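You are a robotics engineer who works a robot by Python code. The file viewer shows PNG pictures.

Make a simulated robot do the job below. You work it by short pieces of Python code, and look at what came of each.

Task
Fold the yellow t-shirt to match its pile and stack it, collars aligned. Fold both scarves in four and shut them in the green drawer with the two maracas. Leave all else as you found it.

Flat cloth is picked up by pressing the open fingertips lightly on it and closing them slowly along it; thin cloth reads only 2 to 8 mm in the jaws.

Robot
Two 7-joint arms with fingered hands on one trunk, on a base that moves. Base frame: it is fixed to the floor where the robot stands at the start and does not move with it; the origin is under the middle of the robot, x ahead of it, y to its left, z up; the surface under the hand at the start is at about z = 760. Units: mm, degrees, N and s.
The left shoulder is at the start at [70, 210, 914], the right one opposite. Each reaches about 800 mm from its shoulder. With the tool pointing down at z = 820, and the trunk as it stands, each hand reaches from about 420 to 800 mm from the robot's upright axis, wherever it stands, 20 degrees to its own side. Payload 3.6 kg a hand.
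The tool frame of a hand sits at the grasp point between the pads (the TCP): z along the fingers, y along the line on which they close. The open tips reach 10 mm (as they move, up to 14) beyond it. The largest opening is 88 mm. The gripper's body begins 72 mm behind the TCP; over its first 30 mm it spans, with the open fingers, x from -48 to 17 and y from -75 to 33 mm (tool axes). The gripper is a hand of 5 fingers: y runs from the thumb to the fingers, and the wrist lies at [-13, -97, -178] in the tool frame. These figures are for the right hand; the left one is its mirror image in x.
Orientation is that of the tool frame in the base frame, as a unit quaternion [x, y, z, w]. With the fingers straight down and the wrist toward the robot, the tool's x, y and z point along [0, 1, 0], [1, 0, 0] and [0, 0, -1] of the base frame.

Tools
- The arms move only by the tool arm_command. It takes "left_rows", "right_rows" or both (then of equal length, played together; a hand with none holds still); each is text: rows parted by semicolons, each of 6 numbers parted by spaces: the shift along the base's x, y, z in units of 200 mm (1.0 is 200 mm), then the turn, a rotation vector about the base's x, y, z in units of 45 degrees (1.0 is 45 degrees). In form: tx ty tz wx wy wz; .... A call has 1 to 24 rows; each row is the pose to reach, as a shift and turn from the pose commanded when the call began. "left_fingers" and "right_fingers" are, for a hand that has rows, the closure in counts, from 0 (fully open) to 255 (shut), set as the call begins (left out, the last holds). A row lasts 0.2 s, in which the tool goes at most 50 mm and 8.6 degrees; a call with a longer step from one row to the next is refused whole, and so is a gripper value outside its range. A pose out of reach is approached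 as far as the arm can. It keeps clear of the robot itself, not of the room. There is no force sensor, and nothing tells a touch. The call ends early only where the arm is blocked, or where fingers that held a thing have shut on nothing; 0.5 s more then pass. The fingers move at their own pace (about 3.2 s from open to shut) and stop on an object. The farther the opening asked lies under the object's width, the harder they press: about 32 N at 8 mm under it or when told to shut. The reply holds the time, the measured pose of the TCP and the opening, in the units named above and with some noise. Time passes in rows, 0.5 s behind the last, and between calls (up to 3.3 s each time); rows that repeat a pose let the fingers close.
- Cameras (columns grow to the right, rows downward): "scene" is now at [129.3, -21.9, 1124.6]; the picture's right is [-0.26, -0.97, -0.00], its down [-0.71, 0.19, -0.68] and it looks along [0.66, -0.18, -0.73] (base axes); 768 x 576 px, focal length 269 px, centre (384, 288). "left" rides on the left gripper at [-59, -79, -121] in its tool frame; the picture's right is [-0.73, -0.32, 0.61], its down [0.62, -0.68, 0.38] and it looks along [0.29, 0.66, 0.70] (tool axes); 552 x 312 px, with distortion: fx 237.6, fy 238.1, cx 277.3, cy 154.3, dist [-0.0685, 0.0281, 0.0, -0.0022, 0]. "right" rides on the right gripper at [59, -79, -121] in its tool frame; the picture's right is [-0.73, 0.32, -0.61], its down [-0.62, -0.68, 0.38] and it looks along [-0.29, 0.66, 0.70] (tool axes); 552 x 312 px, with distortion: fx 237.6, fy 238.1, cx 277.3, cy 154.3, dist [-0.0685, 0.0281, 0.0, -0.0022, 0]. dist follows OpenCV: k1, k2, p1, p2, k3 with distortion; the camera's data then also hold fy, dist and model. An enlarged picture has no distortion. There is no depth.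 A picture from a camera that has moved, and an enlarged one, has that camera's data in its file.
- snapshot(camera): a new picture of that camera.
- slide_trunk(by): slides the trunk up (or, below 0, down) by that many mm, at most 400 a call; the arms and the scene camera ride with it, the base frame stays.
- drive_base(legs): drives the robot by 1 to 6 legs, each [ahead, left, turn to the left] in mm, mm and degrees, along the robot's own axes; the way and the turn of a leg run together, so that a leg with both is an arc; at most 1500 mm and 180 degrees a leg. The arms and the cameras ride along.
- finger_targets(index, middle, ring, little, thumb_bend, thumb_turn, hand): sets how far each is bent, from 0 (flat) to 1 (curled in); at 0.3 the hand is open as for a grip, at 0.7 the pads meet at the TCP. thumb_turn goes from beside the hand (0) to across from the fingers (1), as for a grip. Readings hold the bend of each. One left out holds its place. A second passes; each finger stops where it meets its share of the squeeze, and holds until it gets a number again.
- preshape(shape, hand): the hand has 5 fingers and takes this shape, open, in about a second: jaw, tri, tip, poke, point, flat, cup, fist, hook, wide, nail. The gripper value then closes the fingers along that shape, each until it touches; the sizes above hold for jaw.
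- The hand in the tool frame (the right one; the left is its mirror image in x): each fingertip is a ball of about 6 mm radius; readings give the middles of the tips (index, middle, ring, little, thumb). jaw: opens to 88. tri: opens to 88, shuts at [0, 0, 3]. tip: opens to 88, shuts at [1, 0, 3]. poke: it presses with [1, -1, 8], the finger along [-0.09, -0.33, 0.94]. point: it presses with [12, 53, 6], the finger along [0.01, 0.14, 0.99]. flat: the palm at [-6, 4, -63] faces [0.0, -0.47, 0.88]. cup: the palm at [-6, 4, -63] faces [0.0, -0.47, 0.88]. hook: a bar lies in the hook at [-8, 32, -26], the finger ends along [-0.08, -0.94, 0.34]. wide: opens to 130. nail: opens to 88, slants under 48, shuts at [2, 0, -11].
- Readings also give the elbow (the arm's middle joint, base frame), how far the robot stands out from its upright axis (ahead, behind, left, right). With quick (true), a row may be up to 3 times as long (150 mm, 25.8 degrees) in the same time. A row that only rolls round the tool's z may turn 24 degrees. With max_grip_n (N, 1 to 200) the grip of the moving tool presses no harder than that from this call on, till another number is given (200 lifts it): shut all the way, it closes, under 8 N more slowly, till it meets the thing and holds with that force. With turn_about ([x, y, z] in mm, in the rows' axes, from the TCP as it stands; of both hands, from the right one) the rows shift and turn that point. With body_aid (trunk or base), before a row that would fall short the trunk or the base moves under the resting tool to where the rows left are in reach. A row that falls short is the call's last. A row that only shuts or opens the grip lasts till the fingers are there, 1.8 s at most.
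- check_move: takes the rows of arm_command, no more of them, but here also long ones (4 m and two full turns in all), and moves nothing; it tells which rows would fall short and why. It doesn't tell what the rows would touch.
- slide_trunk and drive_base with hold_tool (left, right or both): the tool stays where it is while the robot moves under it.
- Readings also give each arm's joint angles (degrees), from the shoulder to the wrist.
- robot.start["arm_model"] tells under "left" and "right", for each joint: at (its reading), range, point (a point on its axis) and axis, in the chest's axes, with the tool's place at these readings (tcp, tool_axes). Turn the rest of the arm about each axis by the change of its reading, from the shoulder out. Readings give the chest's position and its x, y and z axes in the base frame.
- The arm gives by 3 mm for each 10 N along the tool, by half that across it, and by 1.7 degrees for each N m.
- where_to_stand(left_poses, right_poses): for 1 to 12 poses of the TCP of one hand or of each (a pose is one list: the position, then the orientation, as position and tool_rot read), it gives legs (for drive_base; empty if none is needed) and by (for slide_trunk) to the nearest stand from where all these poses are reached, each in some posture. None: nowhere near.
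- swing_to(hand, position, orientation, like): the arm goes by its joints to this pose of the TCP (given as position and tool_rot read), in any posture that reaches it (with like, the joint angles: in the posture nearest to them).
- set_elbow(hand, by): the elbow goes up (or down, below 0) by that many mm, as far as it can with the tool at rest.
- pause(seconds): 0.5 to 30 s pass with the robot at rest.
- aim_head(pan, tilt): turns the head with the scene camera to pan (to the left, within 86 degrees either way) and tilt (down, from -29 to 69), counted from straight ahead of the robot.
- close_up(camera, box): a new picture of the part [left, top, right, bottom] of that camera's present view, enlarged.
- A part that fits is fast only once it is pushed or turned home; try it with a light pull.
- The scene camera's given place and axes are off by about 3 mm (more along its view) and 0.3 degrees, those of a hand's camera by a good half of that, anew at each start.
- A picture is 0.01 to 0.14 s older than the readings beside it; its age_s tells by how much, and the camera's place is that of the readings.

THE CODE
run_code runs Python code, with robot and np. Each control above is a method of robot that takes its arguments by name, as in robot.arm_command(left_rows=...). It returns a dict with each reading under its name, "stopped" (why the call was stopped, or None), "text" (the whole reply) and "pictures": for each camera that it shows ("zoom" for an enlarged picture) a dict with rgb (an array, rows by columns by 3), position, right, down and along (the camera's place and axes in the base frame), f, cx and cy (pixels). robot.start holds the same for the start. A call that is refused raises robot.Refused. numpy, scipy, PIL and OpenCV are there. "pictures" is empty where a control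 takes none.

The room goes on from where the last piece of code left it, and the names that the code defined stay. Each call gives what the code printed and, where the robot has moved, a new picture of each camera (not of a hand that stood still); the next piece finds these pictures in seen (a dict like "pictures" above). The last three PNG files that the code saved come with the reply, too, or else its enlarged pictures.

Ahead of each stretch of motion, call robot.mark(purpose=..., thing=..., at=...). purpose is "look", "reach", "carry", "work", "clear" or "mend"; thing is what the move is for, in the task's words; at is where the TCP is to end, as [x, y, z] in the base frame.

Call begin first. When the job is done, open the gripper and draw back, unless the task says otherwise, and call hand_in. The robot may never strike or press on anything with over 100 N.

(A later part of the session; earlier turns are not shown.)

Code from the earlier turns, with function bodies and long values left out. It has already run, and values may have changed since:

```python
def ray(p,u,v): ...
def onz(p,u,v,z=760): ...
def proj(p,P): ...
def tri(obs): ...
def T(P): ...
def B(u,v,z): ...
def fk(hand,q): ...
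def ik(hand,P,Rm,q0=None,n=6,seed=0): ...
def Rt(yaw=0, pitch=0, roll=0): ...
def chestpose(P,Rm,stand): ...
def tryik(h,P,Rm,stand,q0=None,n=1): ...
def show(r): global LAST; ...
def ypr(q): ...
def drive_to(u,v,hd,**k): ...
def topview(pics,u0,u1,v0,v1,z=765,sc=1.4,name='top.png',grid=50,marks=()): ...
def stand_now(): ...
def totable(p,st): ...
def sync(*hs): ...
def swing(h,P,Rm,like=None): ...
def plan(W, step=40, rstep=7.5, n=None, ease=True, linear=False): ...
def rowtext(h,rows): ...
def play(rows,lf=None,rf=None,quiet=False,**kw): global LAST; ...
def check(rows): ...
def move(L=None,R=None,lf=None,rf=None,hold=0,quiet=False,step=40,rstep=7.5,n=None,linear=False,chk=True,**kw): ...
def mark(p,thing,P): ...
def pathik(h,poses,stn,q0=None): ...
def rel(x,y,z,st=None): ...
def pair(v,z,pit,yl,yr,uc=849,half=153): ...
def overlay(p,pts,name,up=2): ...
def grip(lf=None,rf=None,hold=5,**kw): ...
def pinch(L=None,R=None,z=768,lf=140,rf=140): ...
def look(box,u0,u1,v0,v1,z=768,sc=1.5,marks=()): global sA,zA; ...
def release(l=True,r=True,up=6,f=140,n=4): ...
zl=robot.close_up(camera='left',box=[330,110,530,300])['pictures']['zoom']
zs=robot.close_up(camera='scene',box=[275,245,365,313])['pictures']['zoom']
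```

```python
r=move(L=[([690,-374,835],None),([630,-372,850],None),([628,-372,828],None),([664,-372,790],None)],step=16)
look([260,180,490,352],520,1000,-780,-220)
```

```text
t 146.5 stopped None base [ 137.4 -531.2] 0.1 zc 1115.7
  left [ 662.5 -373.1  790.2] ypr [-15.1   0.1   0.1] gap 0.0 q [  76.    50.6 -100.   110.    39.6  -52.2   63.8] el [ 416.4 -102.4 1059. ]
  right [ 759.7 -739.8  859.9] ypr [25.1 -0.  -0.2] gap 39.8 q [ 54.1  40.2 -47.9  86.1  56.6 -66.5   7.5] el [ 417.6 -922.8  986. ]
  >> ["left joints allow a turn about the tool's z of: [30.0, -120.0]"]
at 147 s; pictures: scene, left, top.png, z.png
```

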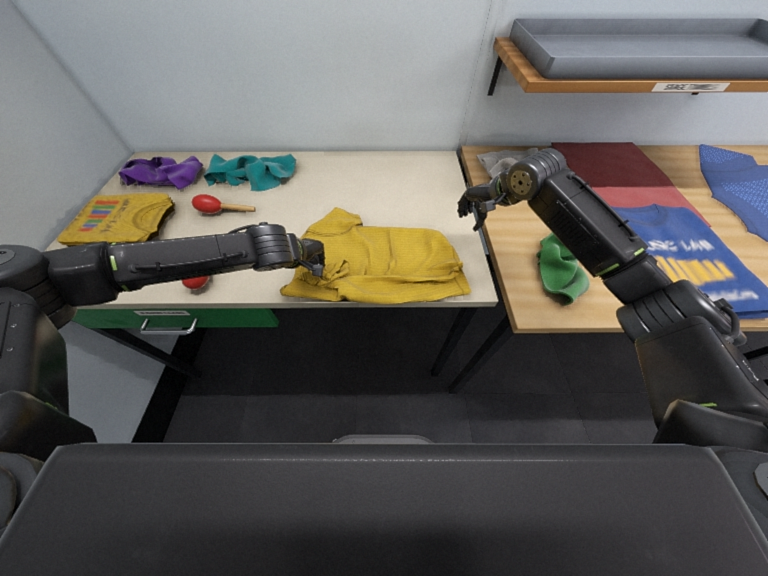

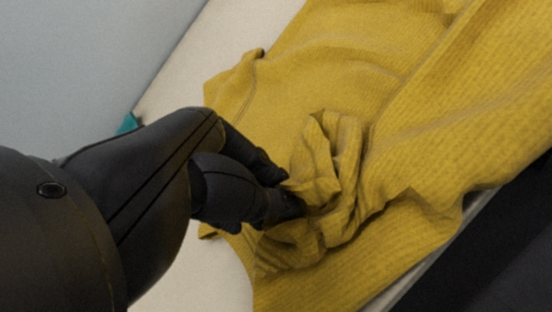

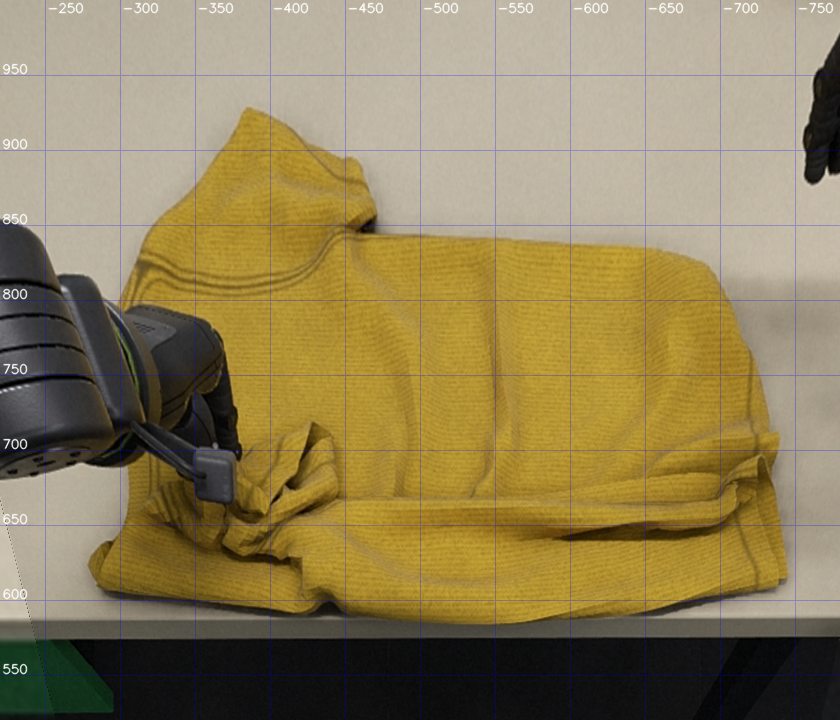

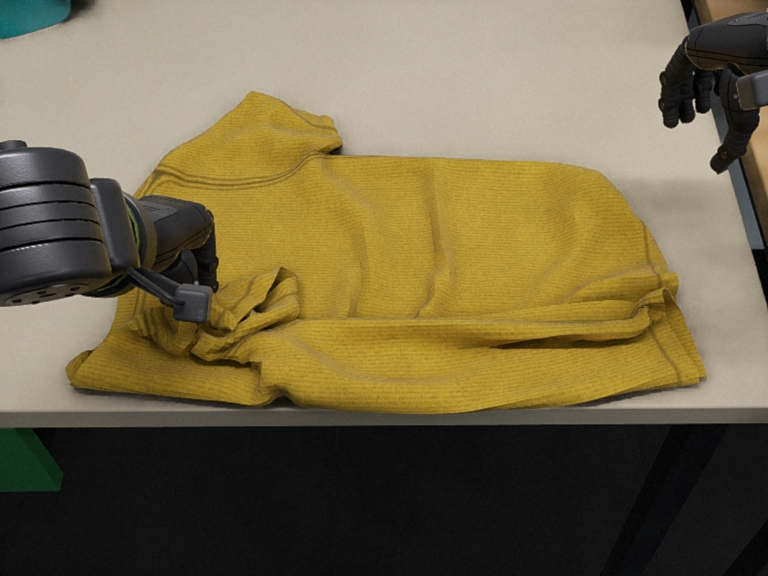

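```python
r=move(L=[([640,-372,860],Rt(-20,2)),([598,-370,886],Rt(-25,4)),([558,-368,866],Rt(-28,4)),([566,-368,850],None)],step=16,quiet=True)
look([260,180,490,352],520,1000,-780,-220)
```

```text
at 150 s; pictures: scene, left, top.png, z.png
```

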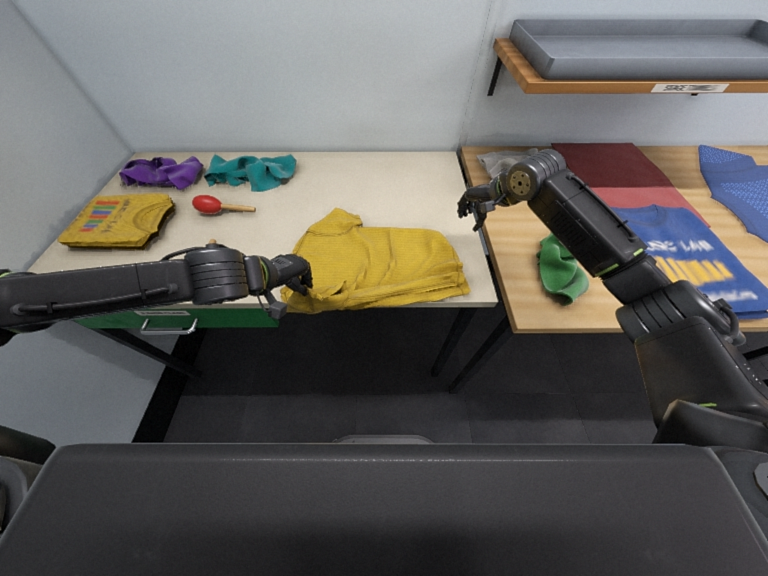

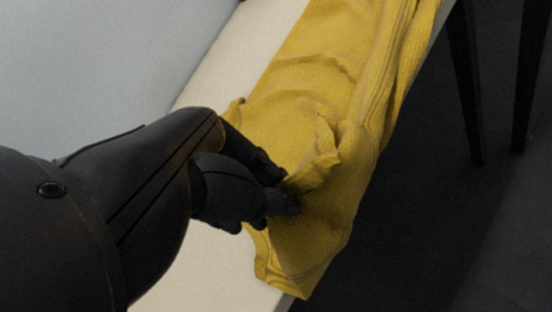

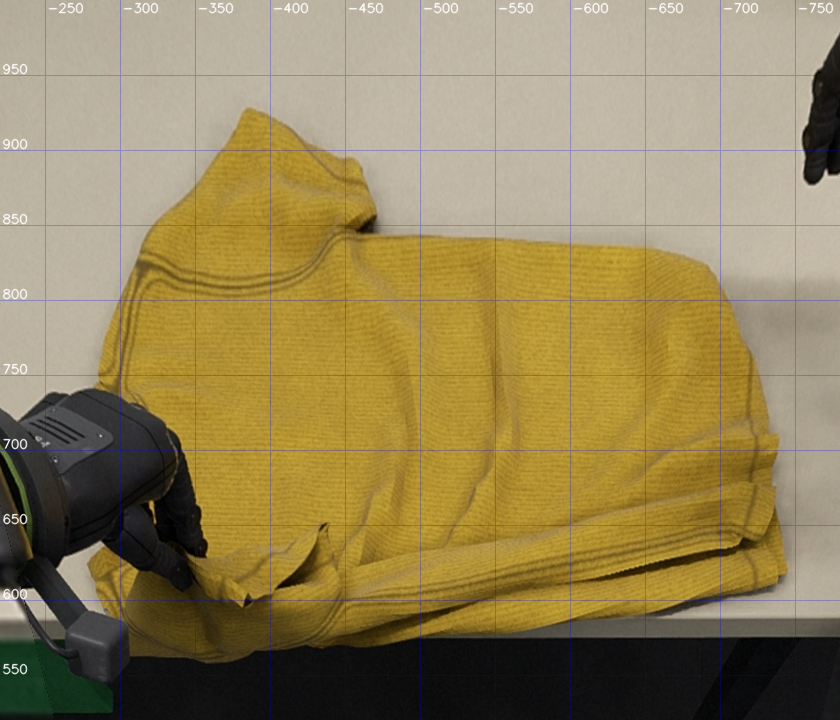

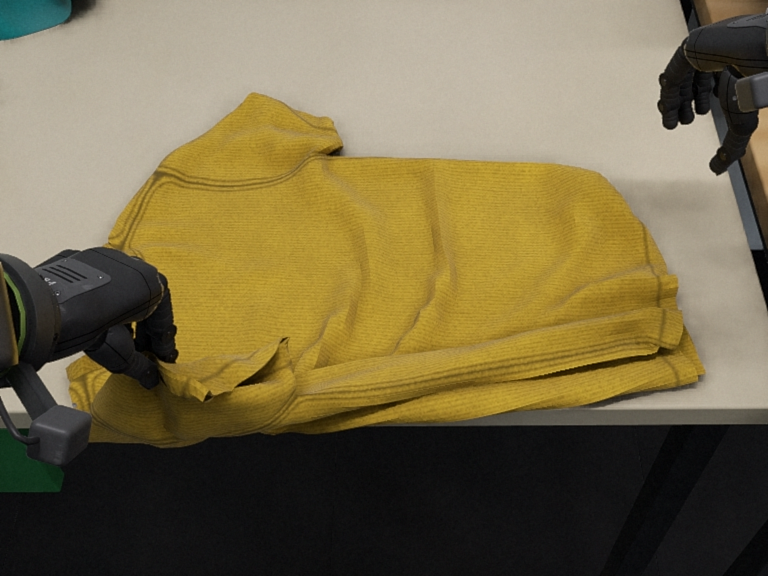

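```python
r=move(L=[([610,-366,842],Rt(-25,2)),([648,-364,815],Rt(-20,0)),([668,-362,792],Rt(-18,-3))],step=16,quiet=True)
look([260,180,490,352],520,1000,-780,-220)
```

```text
at 153 s; pictures: scene, left, top.png, z.png
```

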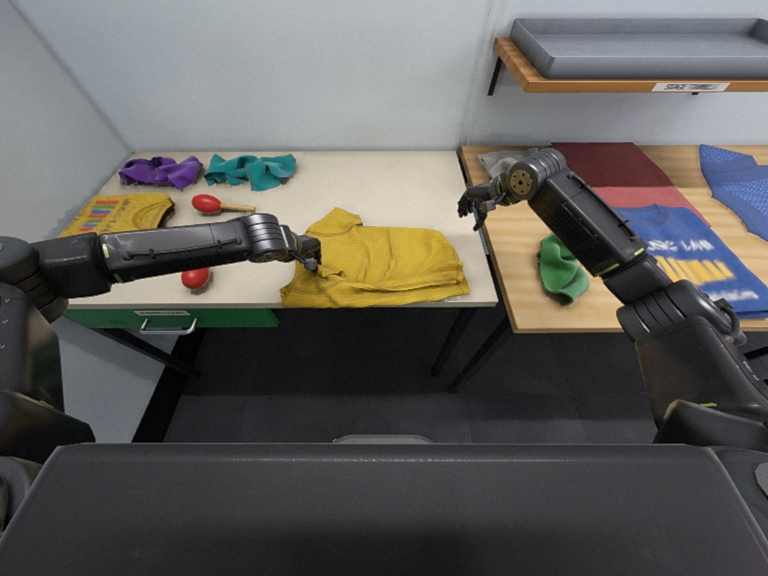

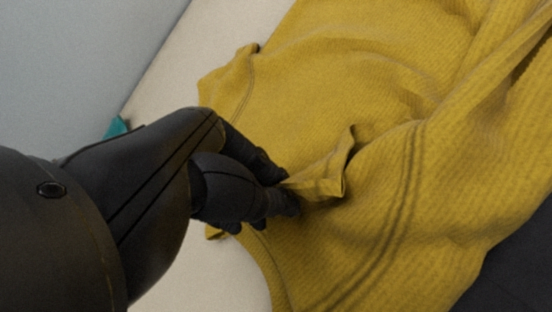

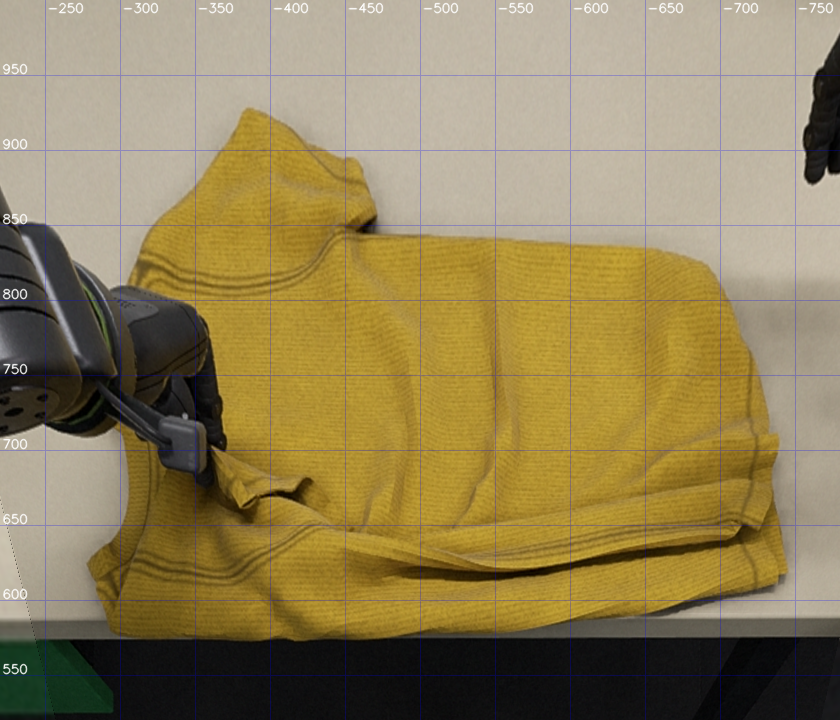

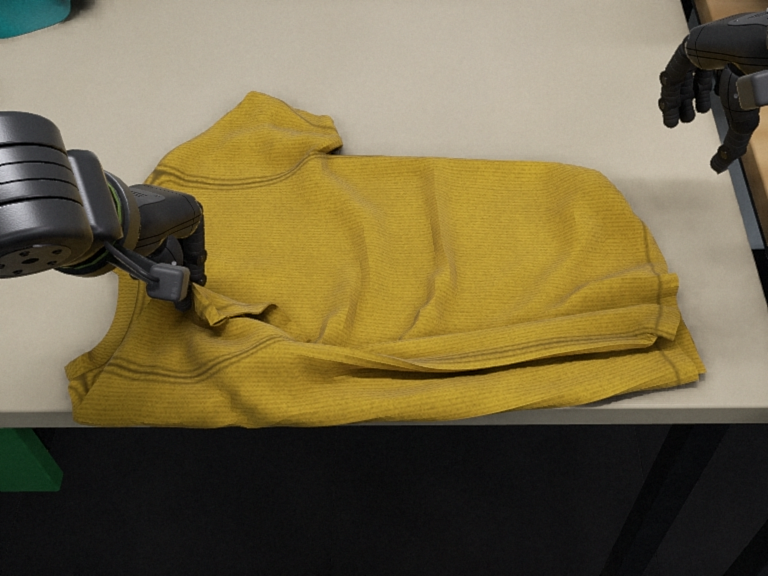

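```python
mark('mend','yellow t-shirt',[655,-722,778])
r=move(R=[([690,-730,840],Rt(35,0)),([657,-722,818],Rt(35,0))],step=30,rf=150)
zr=robot.close_up(camera='right',box=[110,150,330,300])['pictures']['zoom']
zs=robot.close_up(camera='scene',box=[400,245,490,313])['pictures']['zoom']
overlay(zr,[(655,-722,778),(655,-722,768)],'r.png',up=1.5);overlay(zs,[(655,-722,778),(655,-722,768)],'z.png',up=1)
```

```text
t 154.0 stopped None base [ 137.4 -531.2] 0.1 zc 1115.5
  left [ 667.1 -363.3  792.4] ypr [-18.1  -2.9  -0. ] gap 0.0 q [  79.3   50.8 -102.3  107.    47.7  -49.3   55.8] el [ 419.3 -101.6 1070. ]
  right [ 656.7 -721.9  818.5] ypr [34.8  0.1  0.2] gap 34.9 q [ 39.7  51.5 -47.2 108.5  56.7 -61.5   9.7] el [ 353.2 -968.3  969. ]
  >> ["right joints allow a turn about the tool's z of: [40.0, -100.0]"]
at 154 s; pictures: scene, right, r.png, z.png
```

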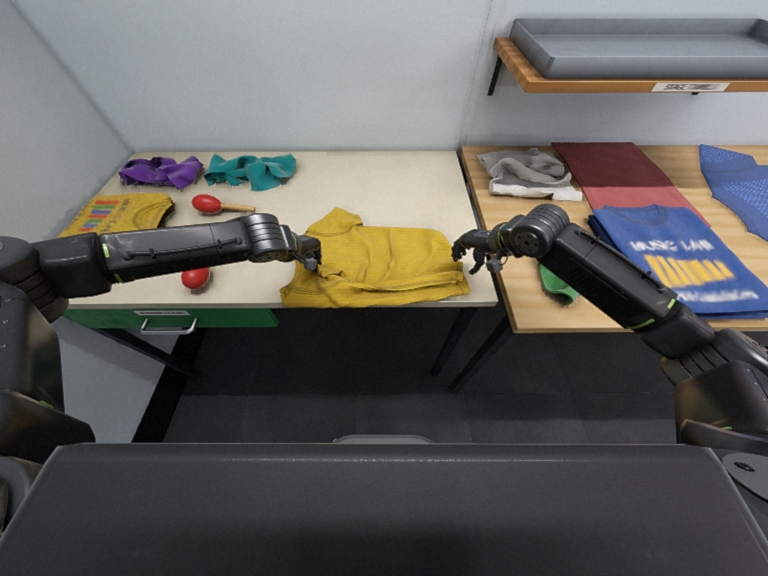

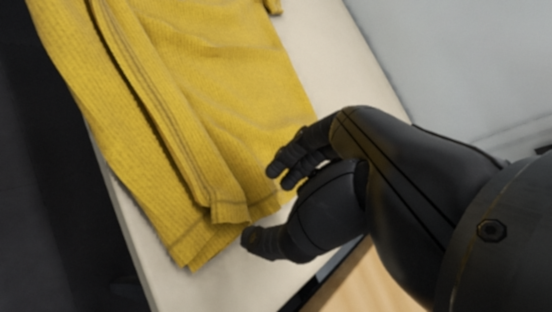

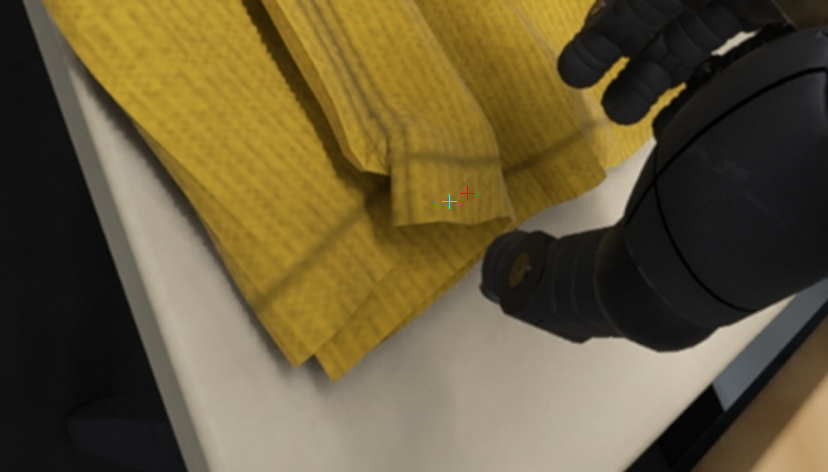

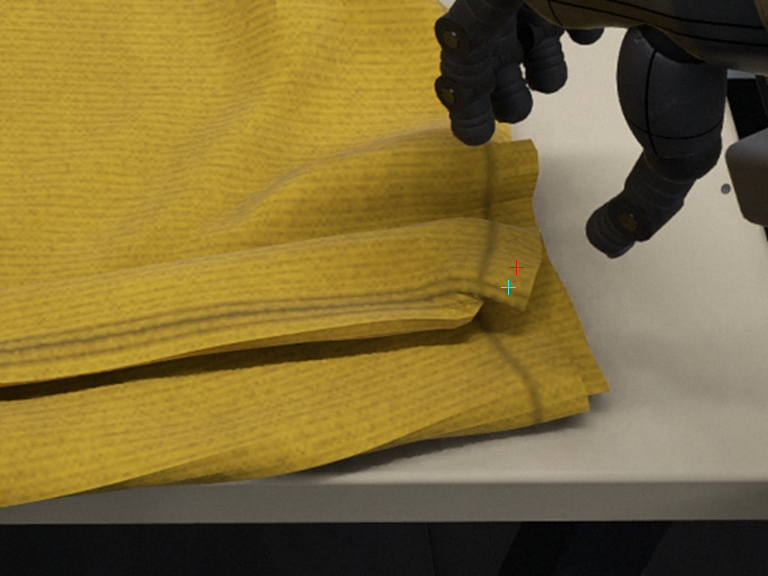

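```python
print(T(tri([(zr,392/1.5,225/1.5),(zs,525,310)])[0]))
r=move(R=[([646,-712,800],Rt(25,0)),([645,-712,781],None)],step=14,quiet=True)
grip(rf=255,hold=1,quiet=True)
r=move(R=[([640,-716,825],None),([608,-720,866],Rt(28,4)),([572,-720,858],Rt(30,6)),([576,-720,845],None)],step=16)
look([260,180,490,352],520,1000,-780,-220)
```

```text
[ 631.8 -719.9  786.6]
t 161.5 stopped None base [ 137.4 -531.2] 0.1 zc 1115.8
  left [ 667.  -363.5  792.5] ypr [-18.1  -2.9  -0. ] gap 0.0 q [  79.3   50.7 -102.3  106.9   47.7  -49.3   55.8] el [ 419.3 -101.6 1070. ]
  right [ 575.6 -720.   845.3] ypr [30.2  5.8 -0. ] gap 0.0 q [ 27.8  65.2 -42.5 132.   45.7 -57.2  29.9] el [  292.5 -1011.7   996. ]
  >> ["right joints allow a turn about the tool's z of: [30.0, -210.0]"]
at 162 s; pictures: scene, right, top.png, z.png
```

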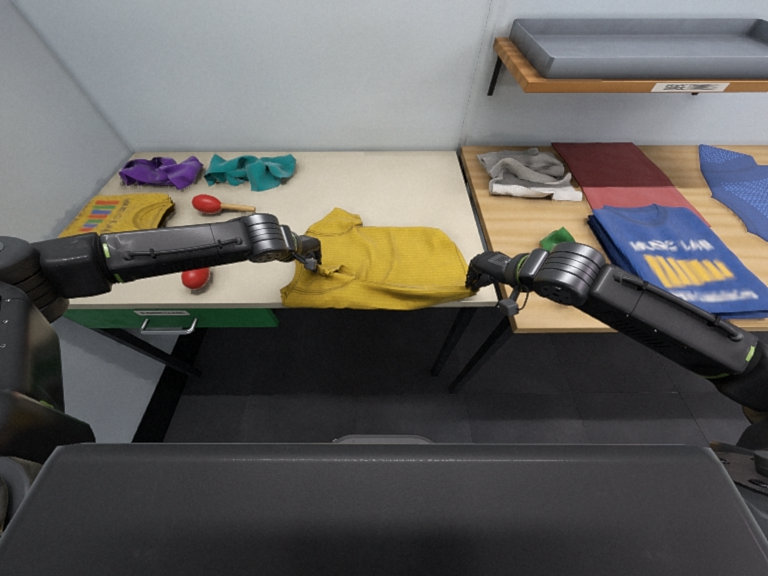

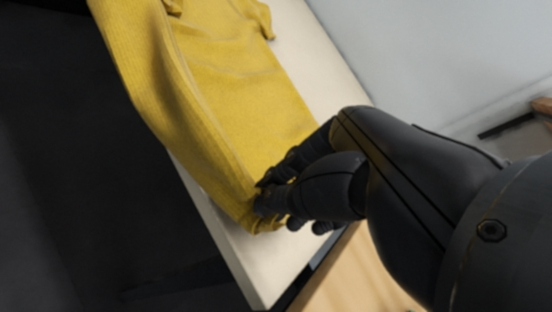

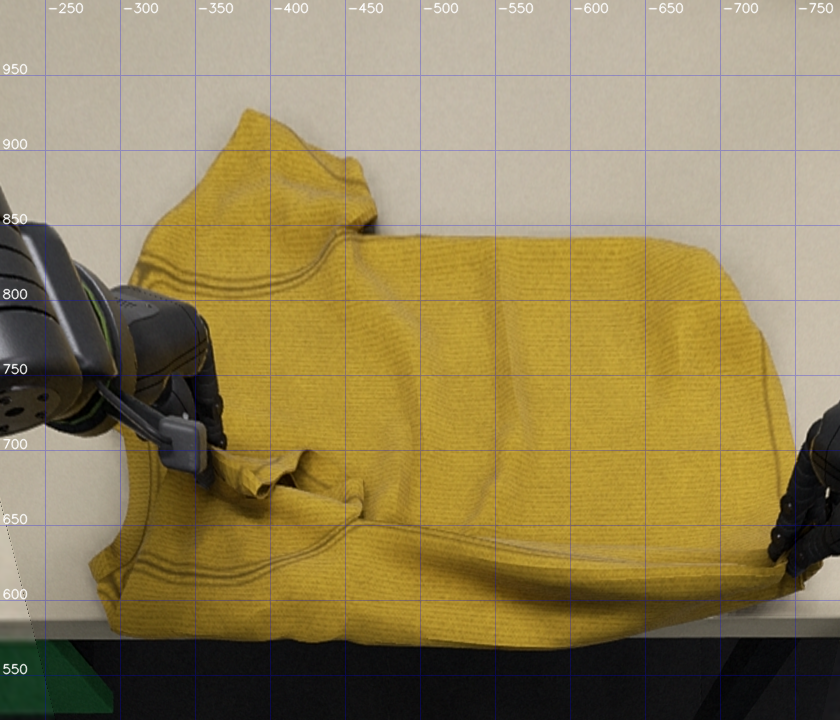

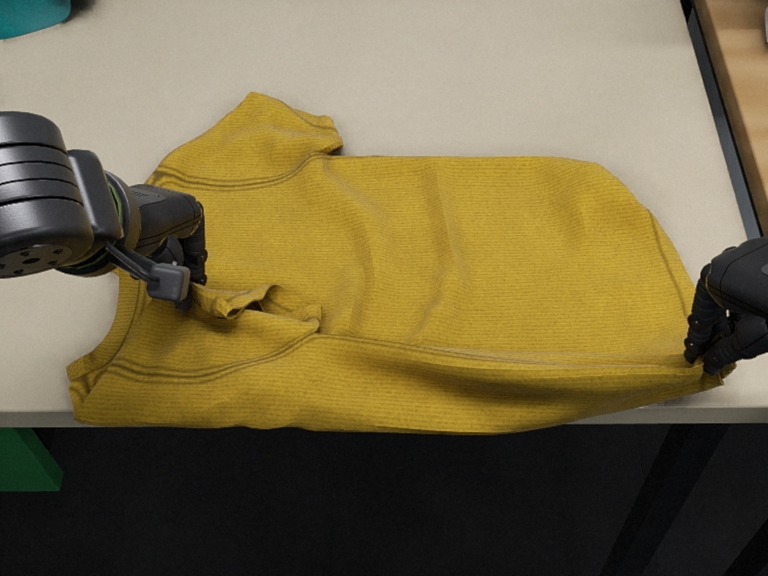

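```python
r=move(R=[([574,-724,828],None),([610,-726,820],Rt(30,0)),([648,-728,790],Rt(30,-5))],step=14)
look([260,180,490,352],520,1000,-780,-220)
```

```text
t 163.9 stopped None base [ 137.4 -531.2] 0.1 zc 1115.8
  left [ 666.9 -363.3  792.5] ypr [-18.1  -2.8  -0.1] gap 0.0 q [  79.3   50.8 -102.3  107.    47.7  -49.3   55.8] el [ 419.3 -101.6 1070. ]
  right [ 647.8 -727.6  791.1] ypr [30.1 -5.  -0.1] gap 0.0 q [ 38.7  49.9 -49.  107.2  52.2 -65.2  15.1] el [ 353.6 -961.9  960. ]
  >> ["right joints allow a turn about the tool's z of: [40.0, -100.0]"]
at 165 s; pictures: scene, right, top.png, z.png
```

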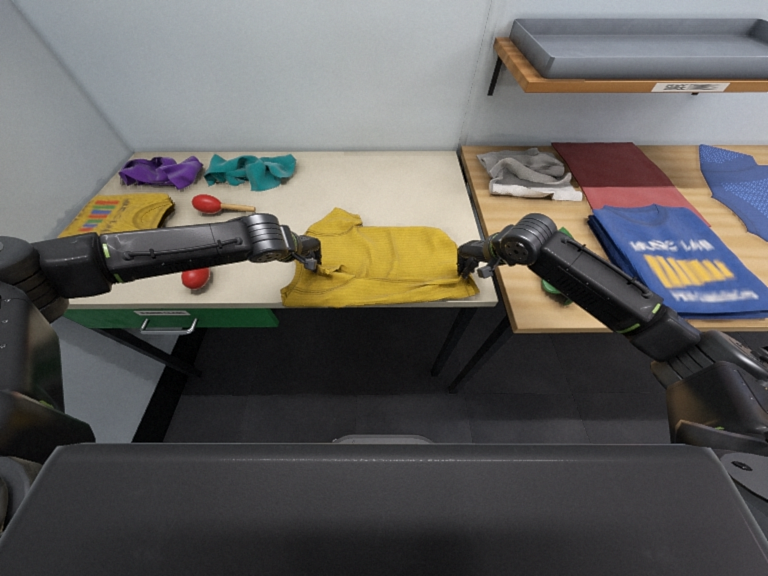

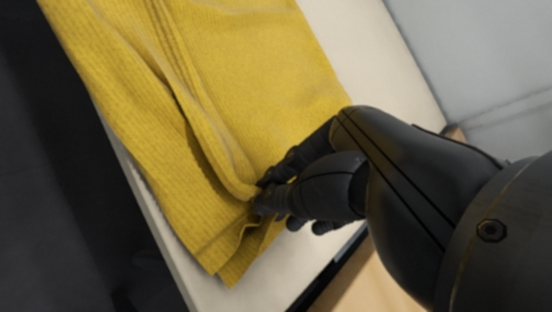

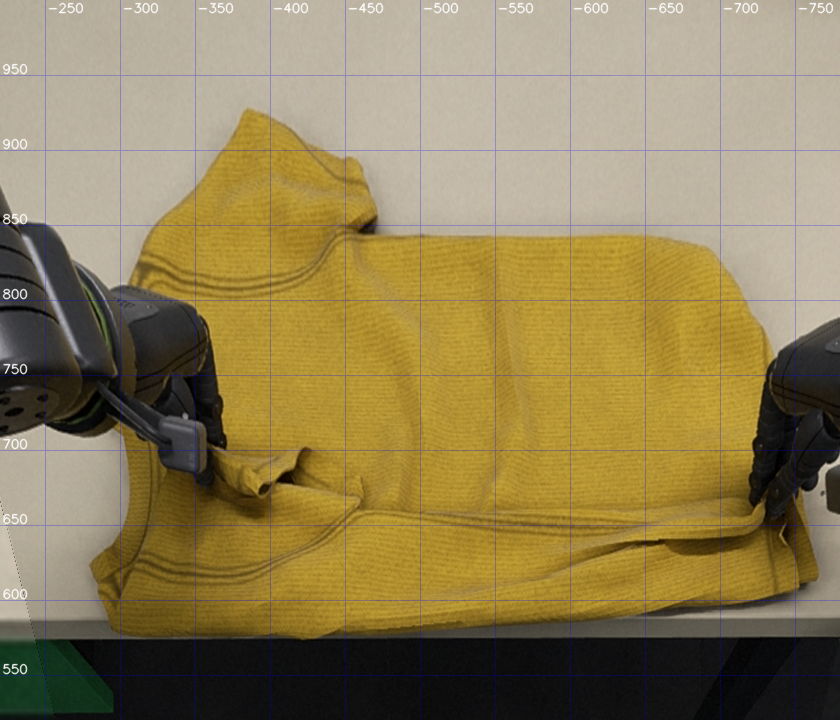

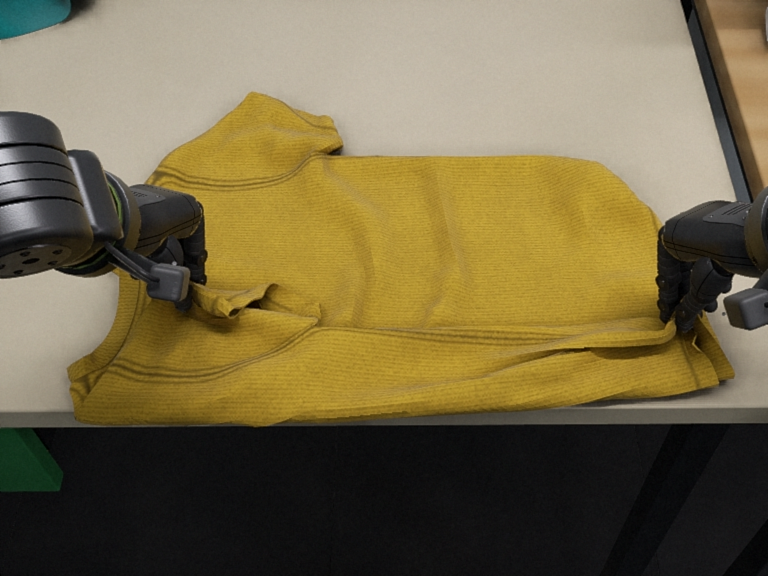

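```python
r=move(L=[([671,-362,786],None)],R=[([651,-728,786],None)],step=8,quiet=True)
mark('clear','yellow t-shirt',[700,-370,850])
release(f=165,up=10)
r=move(L=[([680,-362,835],Rt(-15,0)),([740,-375,850],Rt(-10,0))],R=[([655,-728,830],Rt(30,0)),([660,-720,850],Rt(25,0))],step=35,quiet=True)
mark('reach','yellow t-shirt',[912,-388,770])
r=drive_to(290,-530,0);sync()
r=move(L=[([908,-388,822],Rt(-10,0))],R=[([820,-690,822],Rt(15,0))],step=25,lf=145,rf=145)
look([260,215,510,402],520,1000,-780,-220)
```

```text
leg [152.6   1. ] -0.09999999999999964
t 175.6 stopped None base [ 289.6 -531.3] -0.2 zc 1115.8
  left [ 892.  -373.8  849.6] ypr [-9.5 -0.1  0.1] gap 30.9 q [ 84.7  42.8 -98.1  95.6  53.9 -54.5  56.8] el [ 602.9 -132.6 1089. ]
  right [ 814.4 -717.3  850.1] ypr [25.3 -0.1  0.1] gap 32.1 q [ 42.9  50.9 -46.7 112.7  50.9 -68.8  23.7] el [ 517.1 -965.2  976. ]
t 177.0 stopped None base [ 289.6 -531.3] -0.2 zc 1115.8
  left [ 907.  -387.7  822.4] ypr [-10.1   0.1  -0.1] gap 36.9 q [ 81.4  38.2 -98.2  89.1  52.  -51.5  56.5] el [ 614.7 -153.2 1073. ]
  right [ 818.9 -689.6  822. ] ypr [15.  -0.   0.2] gap 37.1 q [ 40.8  43.9 -49.4 111.7  37.2 -73.1  37.6] el [ 528.2 -937.3  949. ]
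  >> ["left joints allow a turn about the tool's z of: [90.0, -90.0]", "right joints allow a turn about the tool's z of: [120.0, -120.0]"]
at 177 s; pictures: scene, right, left, top.png, z.png
```

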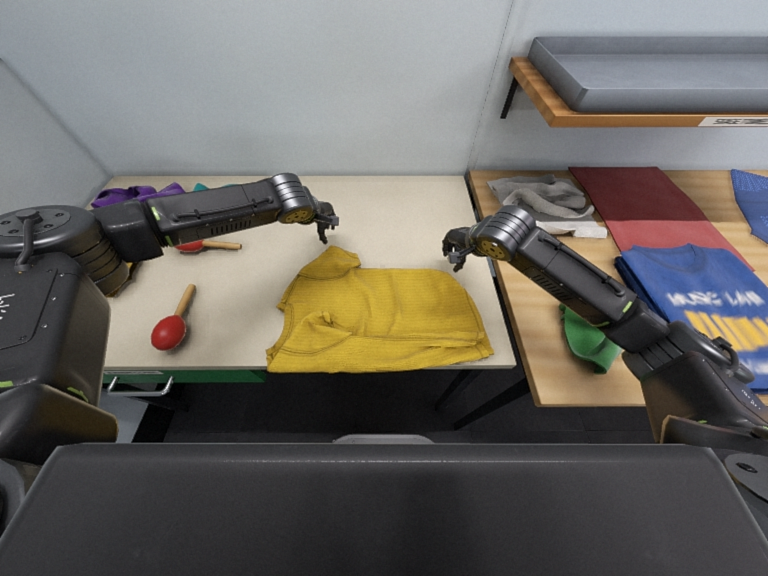

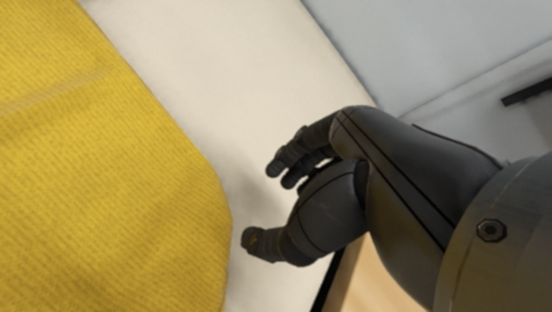

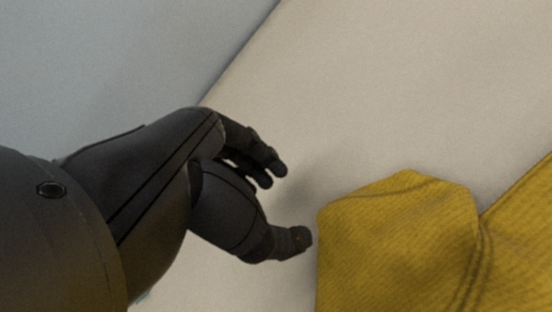

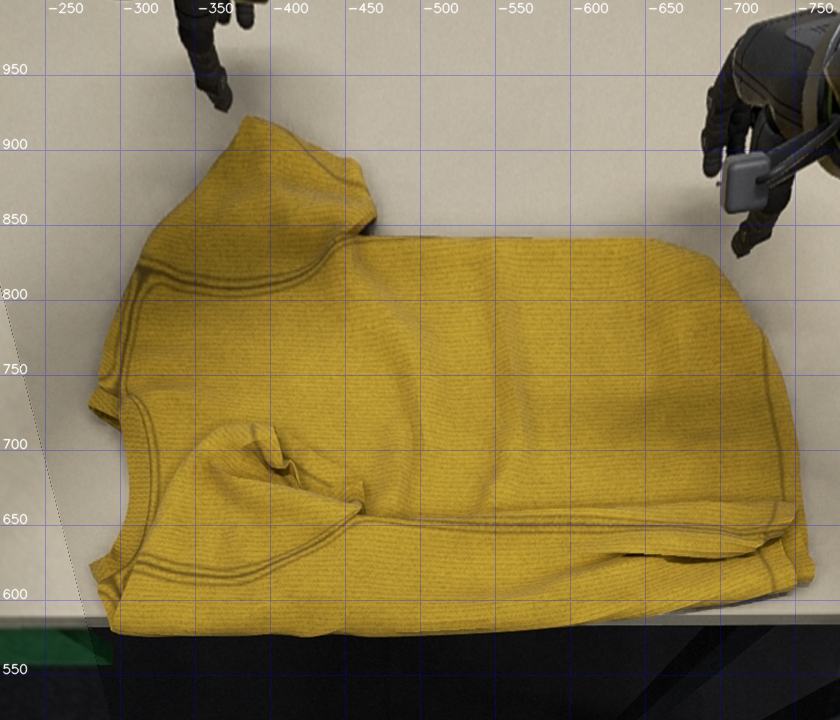

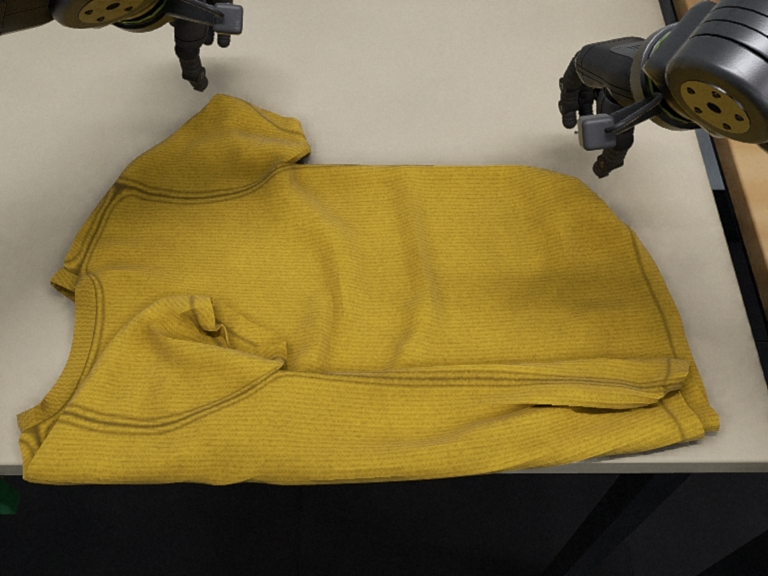

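```python
lA=seen['left'];rA=seen['right']
for n,o in dict(tip=[(zA,218,94),(lA,317,211)],low=[(zA,298,118),(lA,408,169)],pit=[(zA,285,165),(lA,481,217)],hem=[(zA,581,179),(rA,232,220)],hem2=[(zA,530,166),(rA,218,175)]).items():
    X,e=tri(o);print(n,T(X),np.array(e))
topview([rA],740,900,-760,-600,z=772,sc=4,grid=20)
```

```text
tip [ 900.9 -391.5  791.1] [0.2 0.2]
low [ 883.3 -457.4  778.3] [2.5 2.5]
pit [ 834.3 -454.7  780.5] [3.3 3.3]
hem [ 799.8 -685.   804.6] [0.1 0.1]
hem2 [ 838.9 -656.8  767.1] [2.9 2.9]
at 177 s; pictures: top.png
```

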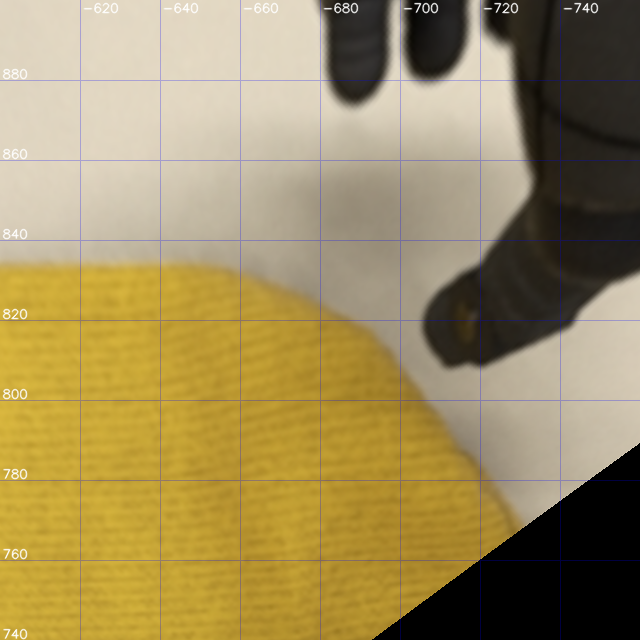

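```python
pinch(L=(897,-394,Rt(-10,1.5)),R=(824,-655,Rt(10,1.5)),lf=135,rf=135)
mark('work','yellow t-shirt',[945,-385,850])
r=move(L=[([915,-390,810],None),([960,-378,840],Rt(-10,8))],R=[([835,-657,805],None),([872,-662,830],Rt(10,8))],step=16)
look([260,195,510,382],540,1020,-780,-220)
```

```text
touch z 771.6 772.7
t 181.6 stopped None base [ 289.6 -531.3] -0.2 zc 1116.0
  left [ 895.5 -395.   771.4] ypr [-10.1   1.6  -0.2] gap 0.0 q [ 75.   36.9 -99.1  88.   42.4 -47.7  62.7] el [ 612.1 -159.1 1044. ]
  right [ 822.9 -654.6  771. ] ypr [10.   1.6  0.1] gap 0.0 q [ 39.7  37.8 -57.2 106.3  25.1 -69.8  48.1] el [ 536.1 -909.2  928.1]
  >> ["left joints allow a turn about the tool's z of: [20.0, -100.0]", "right joints allow a turn about the tool's z of: [20.0, -130.0]"]
t 183.8 stopped None base [ 289.6 -531.3] -0.2 zc 1114.6
  left [ 959.3 -377.7  840.8] ypr [-10.1   7.9  -0.2] gap 0.0 q [ 81.7  36.2 -97.1  80.8  49.1 -43.8  54.4] el [ 620.2 -162.1 1073. ]
  right [ 871.5 -662.1  830.9] ypr [10.   7.9 -0. ] gap 0.0 q [ 45.6  37.3 -53.6 104.5  27.2 -69.2  44.5] el [ 556.5 -907.9  946. ]
  >> ["left joints allow a turn about the tool's z of: [20.0, -100.0]", "right joints allow a turn about the tool's z of: [20.0, -120.0]"]
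at 184 s; pictures: scene, right, left, top.png, z.png
```

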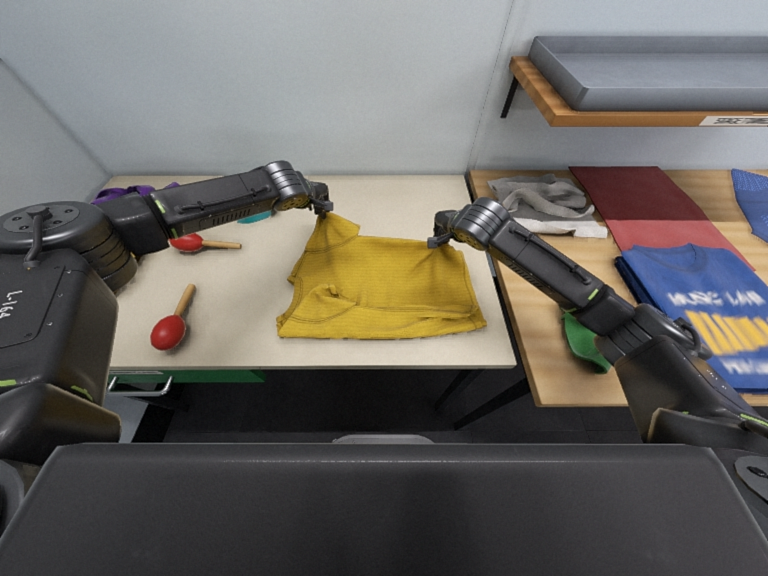

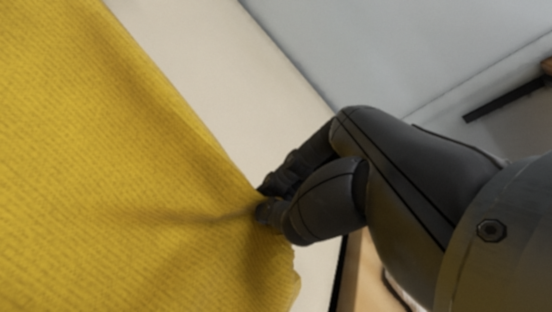

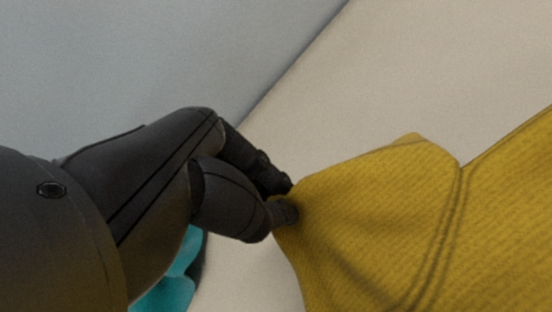

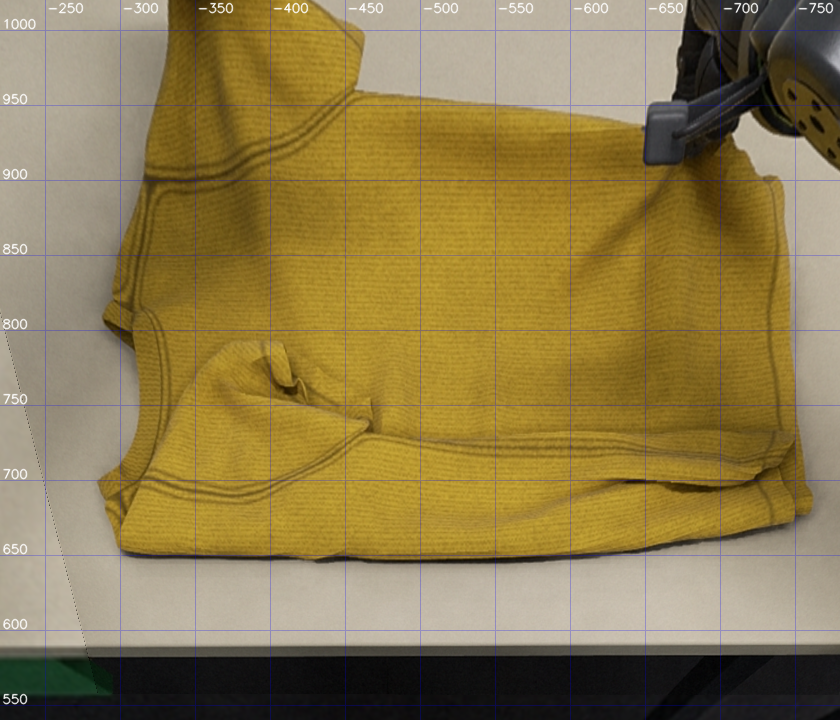

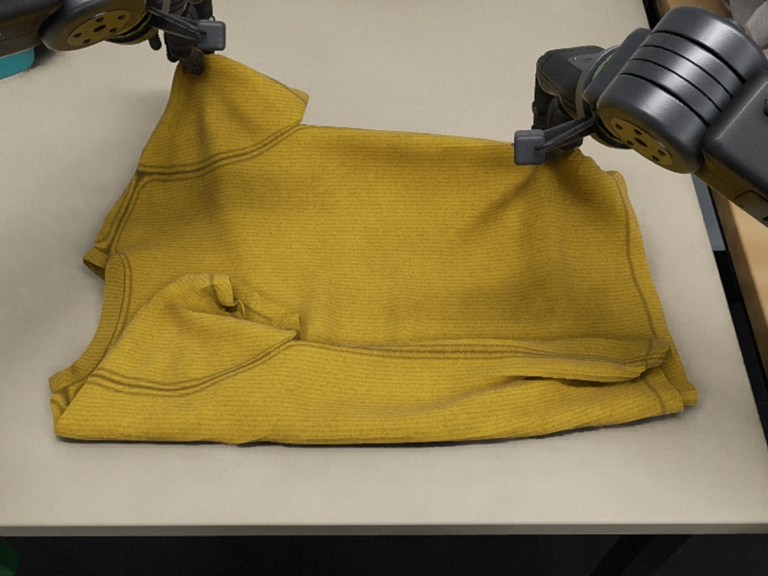

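```python
mark('work','yellow t-shirt',[745,-378,790])
r=move(L=[([945,-378,842],None),([895,-378,876],Rt(-10,8)),([845,-378,884],Rt(-10,10)),([795,-378,858],Rt(-10,15)),([762,-378,812],Rt(-10,20))],
       R=[([876,-662,808],None),([868,-662,806],Rt(10,8)),([852,-662,808],Rt(10,10)),([838,-662,803],Rt(10,15)),([824,-662,794],Rt(10,20))],step=16)
look([260,215,510,402],560,1000,-780,-220)
```

```text
t 187.9 stopped None base [ 289.6 -531.3] -0.2 zc 1115.8
  left [ 760.4 -377.6  812.6] ypr [-9.9 20.  -0.1] gap 0.0 q [  65.8   58.5 -100.7  130.5   -1.   -63.2   90.6] el [ 525.5  -72.8 1035. ]
  right [ 823.  -661.6  794.4] ypr [10.  19.7 -0.2] gap 0.0 q [ 30.6  43.  -54.5 115.7   4.  -59.5  57.4] el [ 496.8 -932.4  917. ]
  >> ["left joints allow a turn about the tool's z of: [60.0, -20.0]", "right joints allow a turn about the tool's z of: [30.0, -240.0]"]
at 188 s; pictures: scene, right, left, top.png, z.png
```

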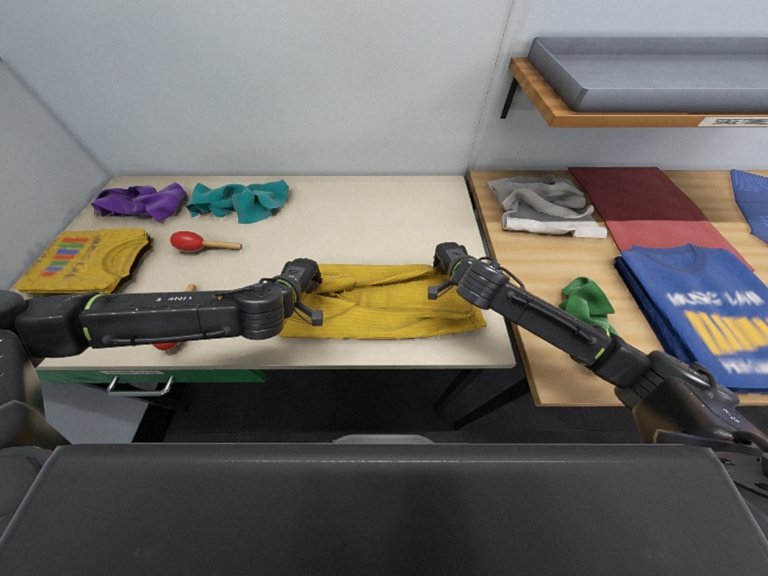

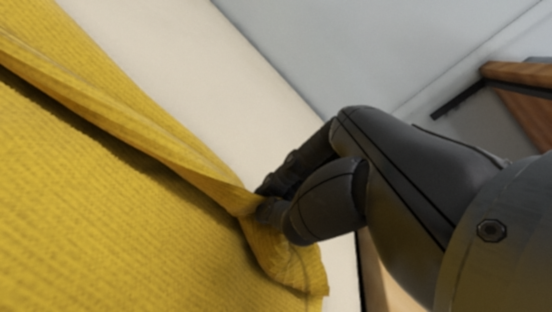

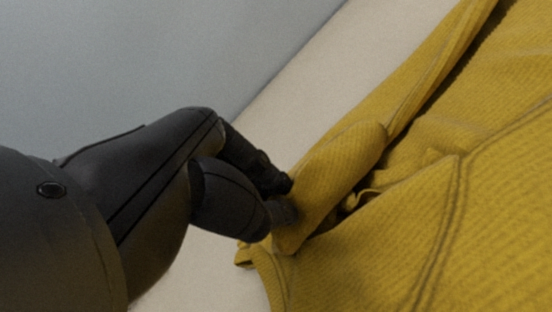

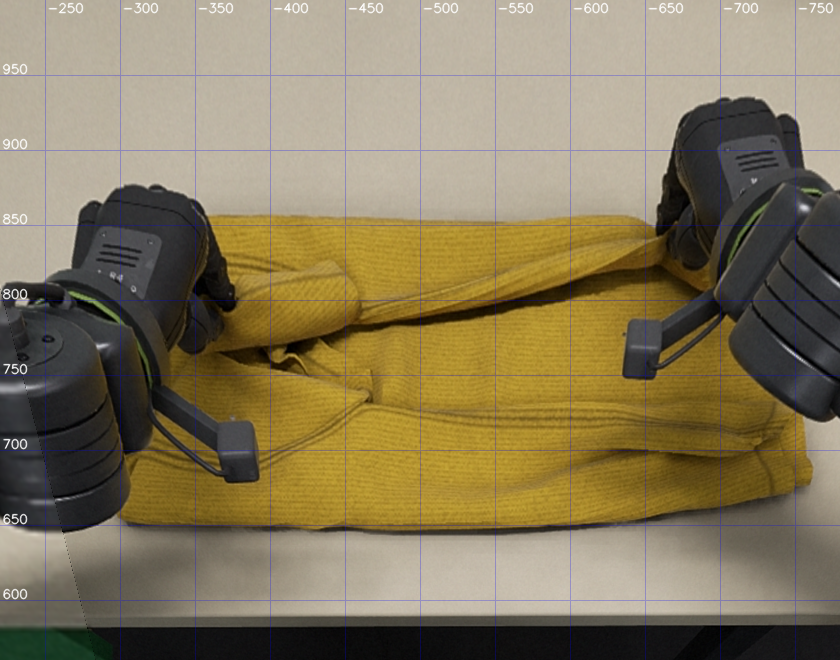

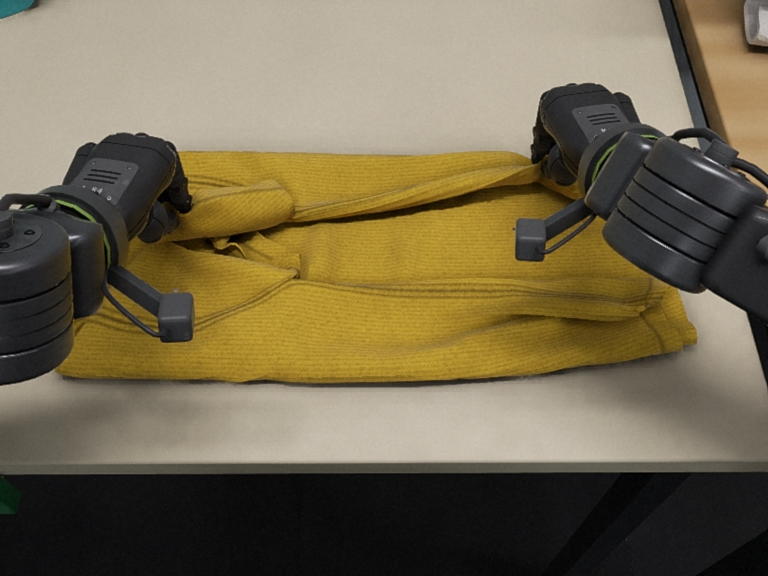

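```python
r=move(L=[([738,-378,793],Rt(-10,20))],R=[([810,-664,783],Rt(10,20))],step=8,quiet=True)
mark('clear','yellow t-shirt',[740,-290,880])
release(f=165,up=12)
r=move(L=[([735,-372,845],Rt(-15,15)),([760,-260,900],Rt(-35,10))],R=[([808,-668,835],Rt(12,15)),([800,-770,890],Rt(35,10))],step=35)
look([260,215,510,402],560,1000,-780,-220,z=770)
```

```text
t 192.6 stopped None base [ 289.6 -531.3] -0.2 zc 1115.3
  left [ 759.6 -259.7  900.5] ypr [-35.1  10.   -0.2] gap 30.8 q [  91.    83.8 -102.2  122.5   78.8  -33.6    7.2] el [ 420.5  -18.4 1110. ]
  right [ 799.6 -769.6  890.8] ypr [35.  10.2 -0.1] gap 32.5 q [ 44.1  69.8 -49.  116.3  70.  -46.7   7.7] el [  461.8 -1020.6  1038. ]
  >> ["left joints allow a turn about the tool's z of: [130.0, -70.0]", "right joints allow a turn about the tool's z of: [50.0, -120.0]"]
at 193 s; pictures: scene, right, left, top.png, z.png
```

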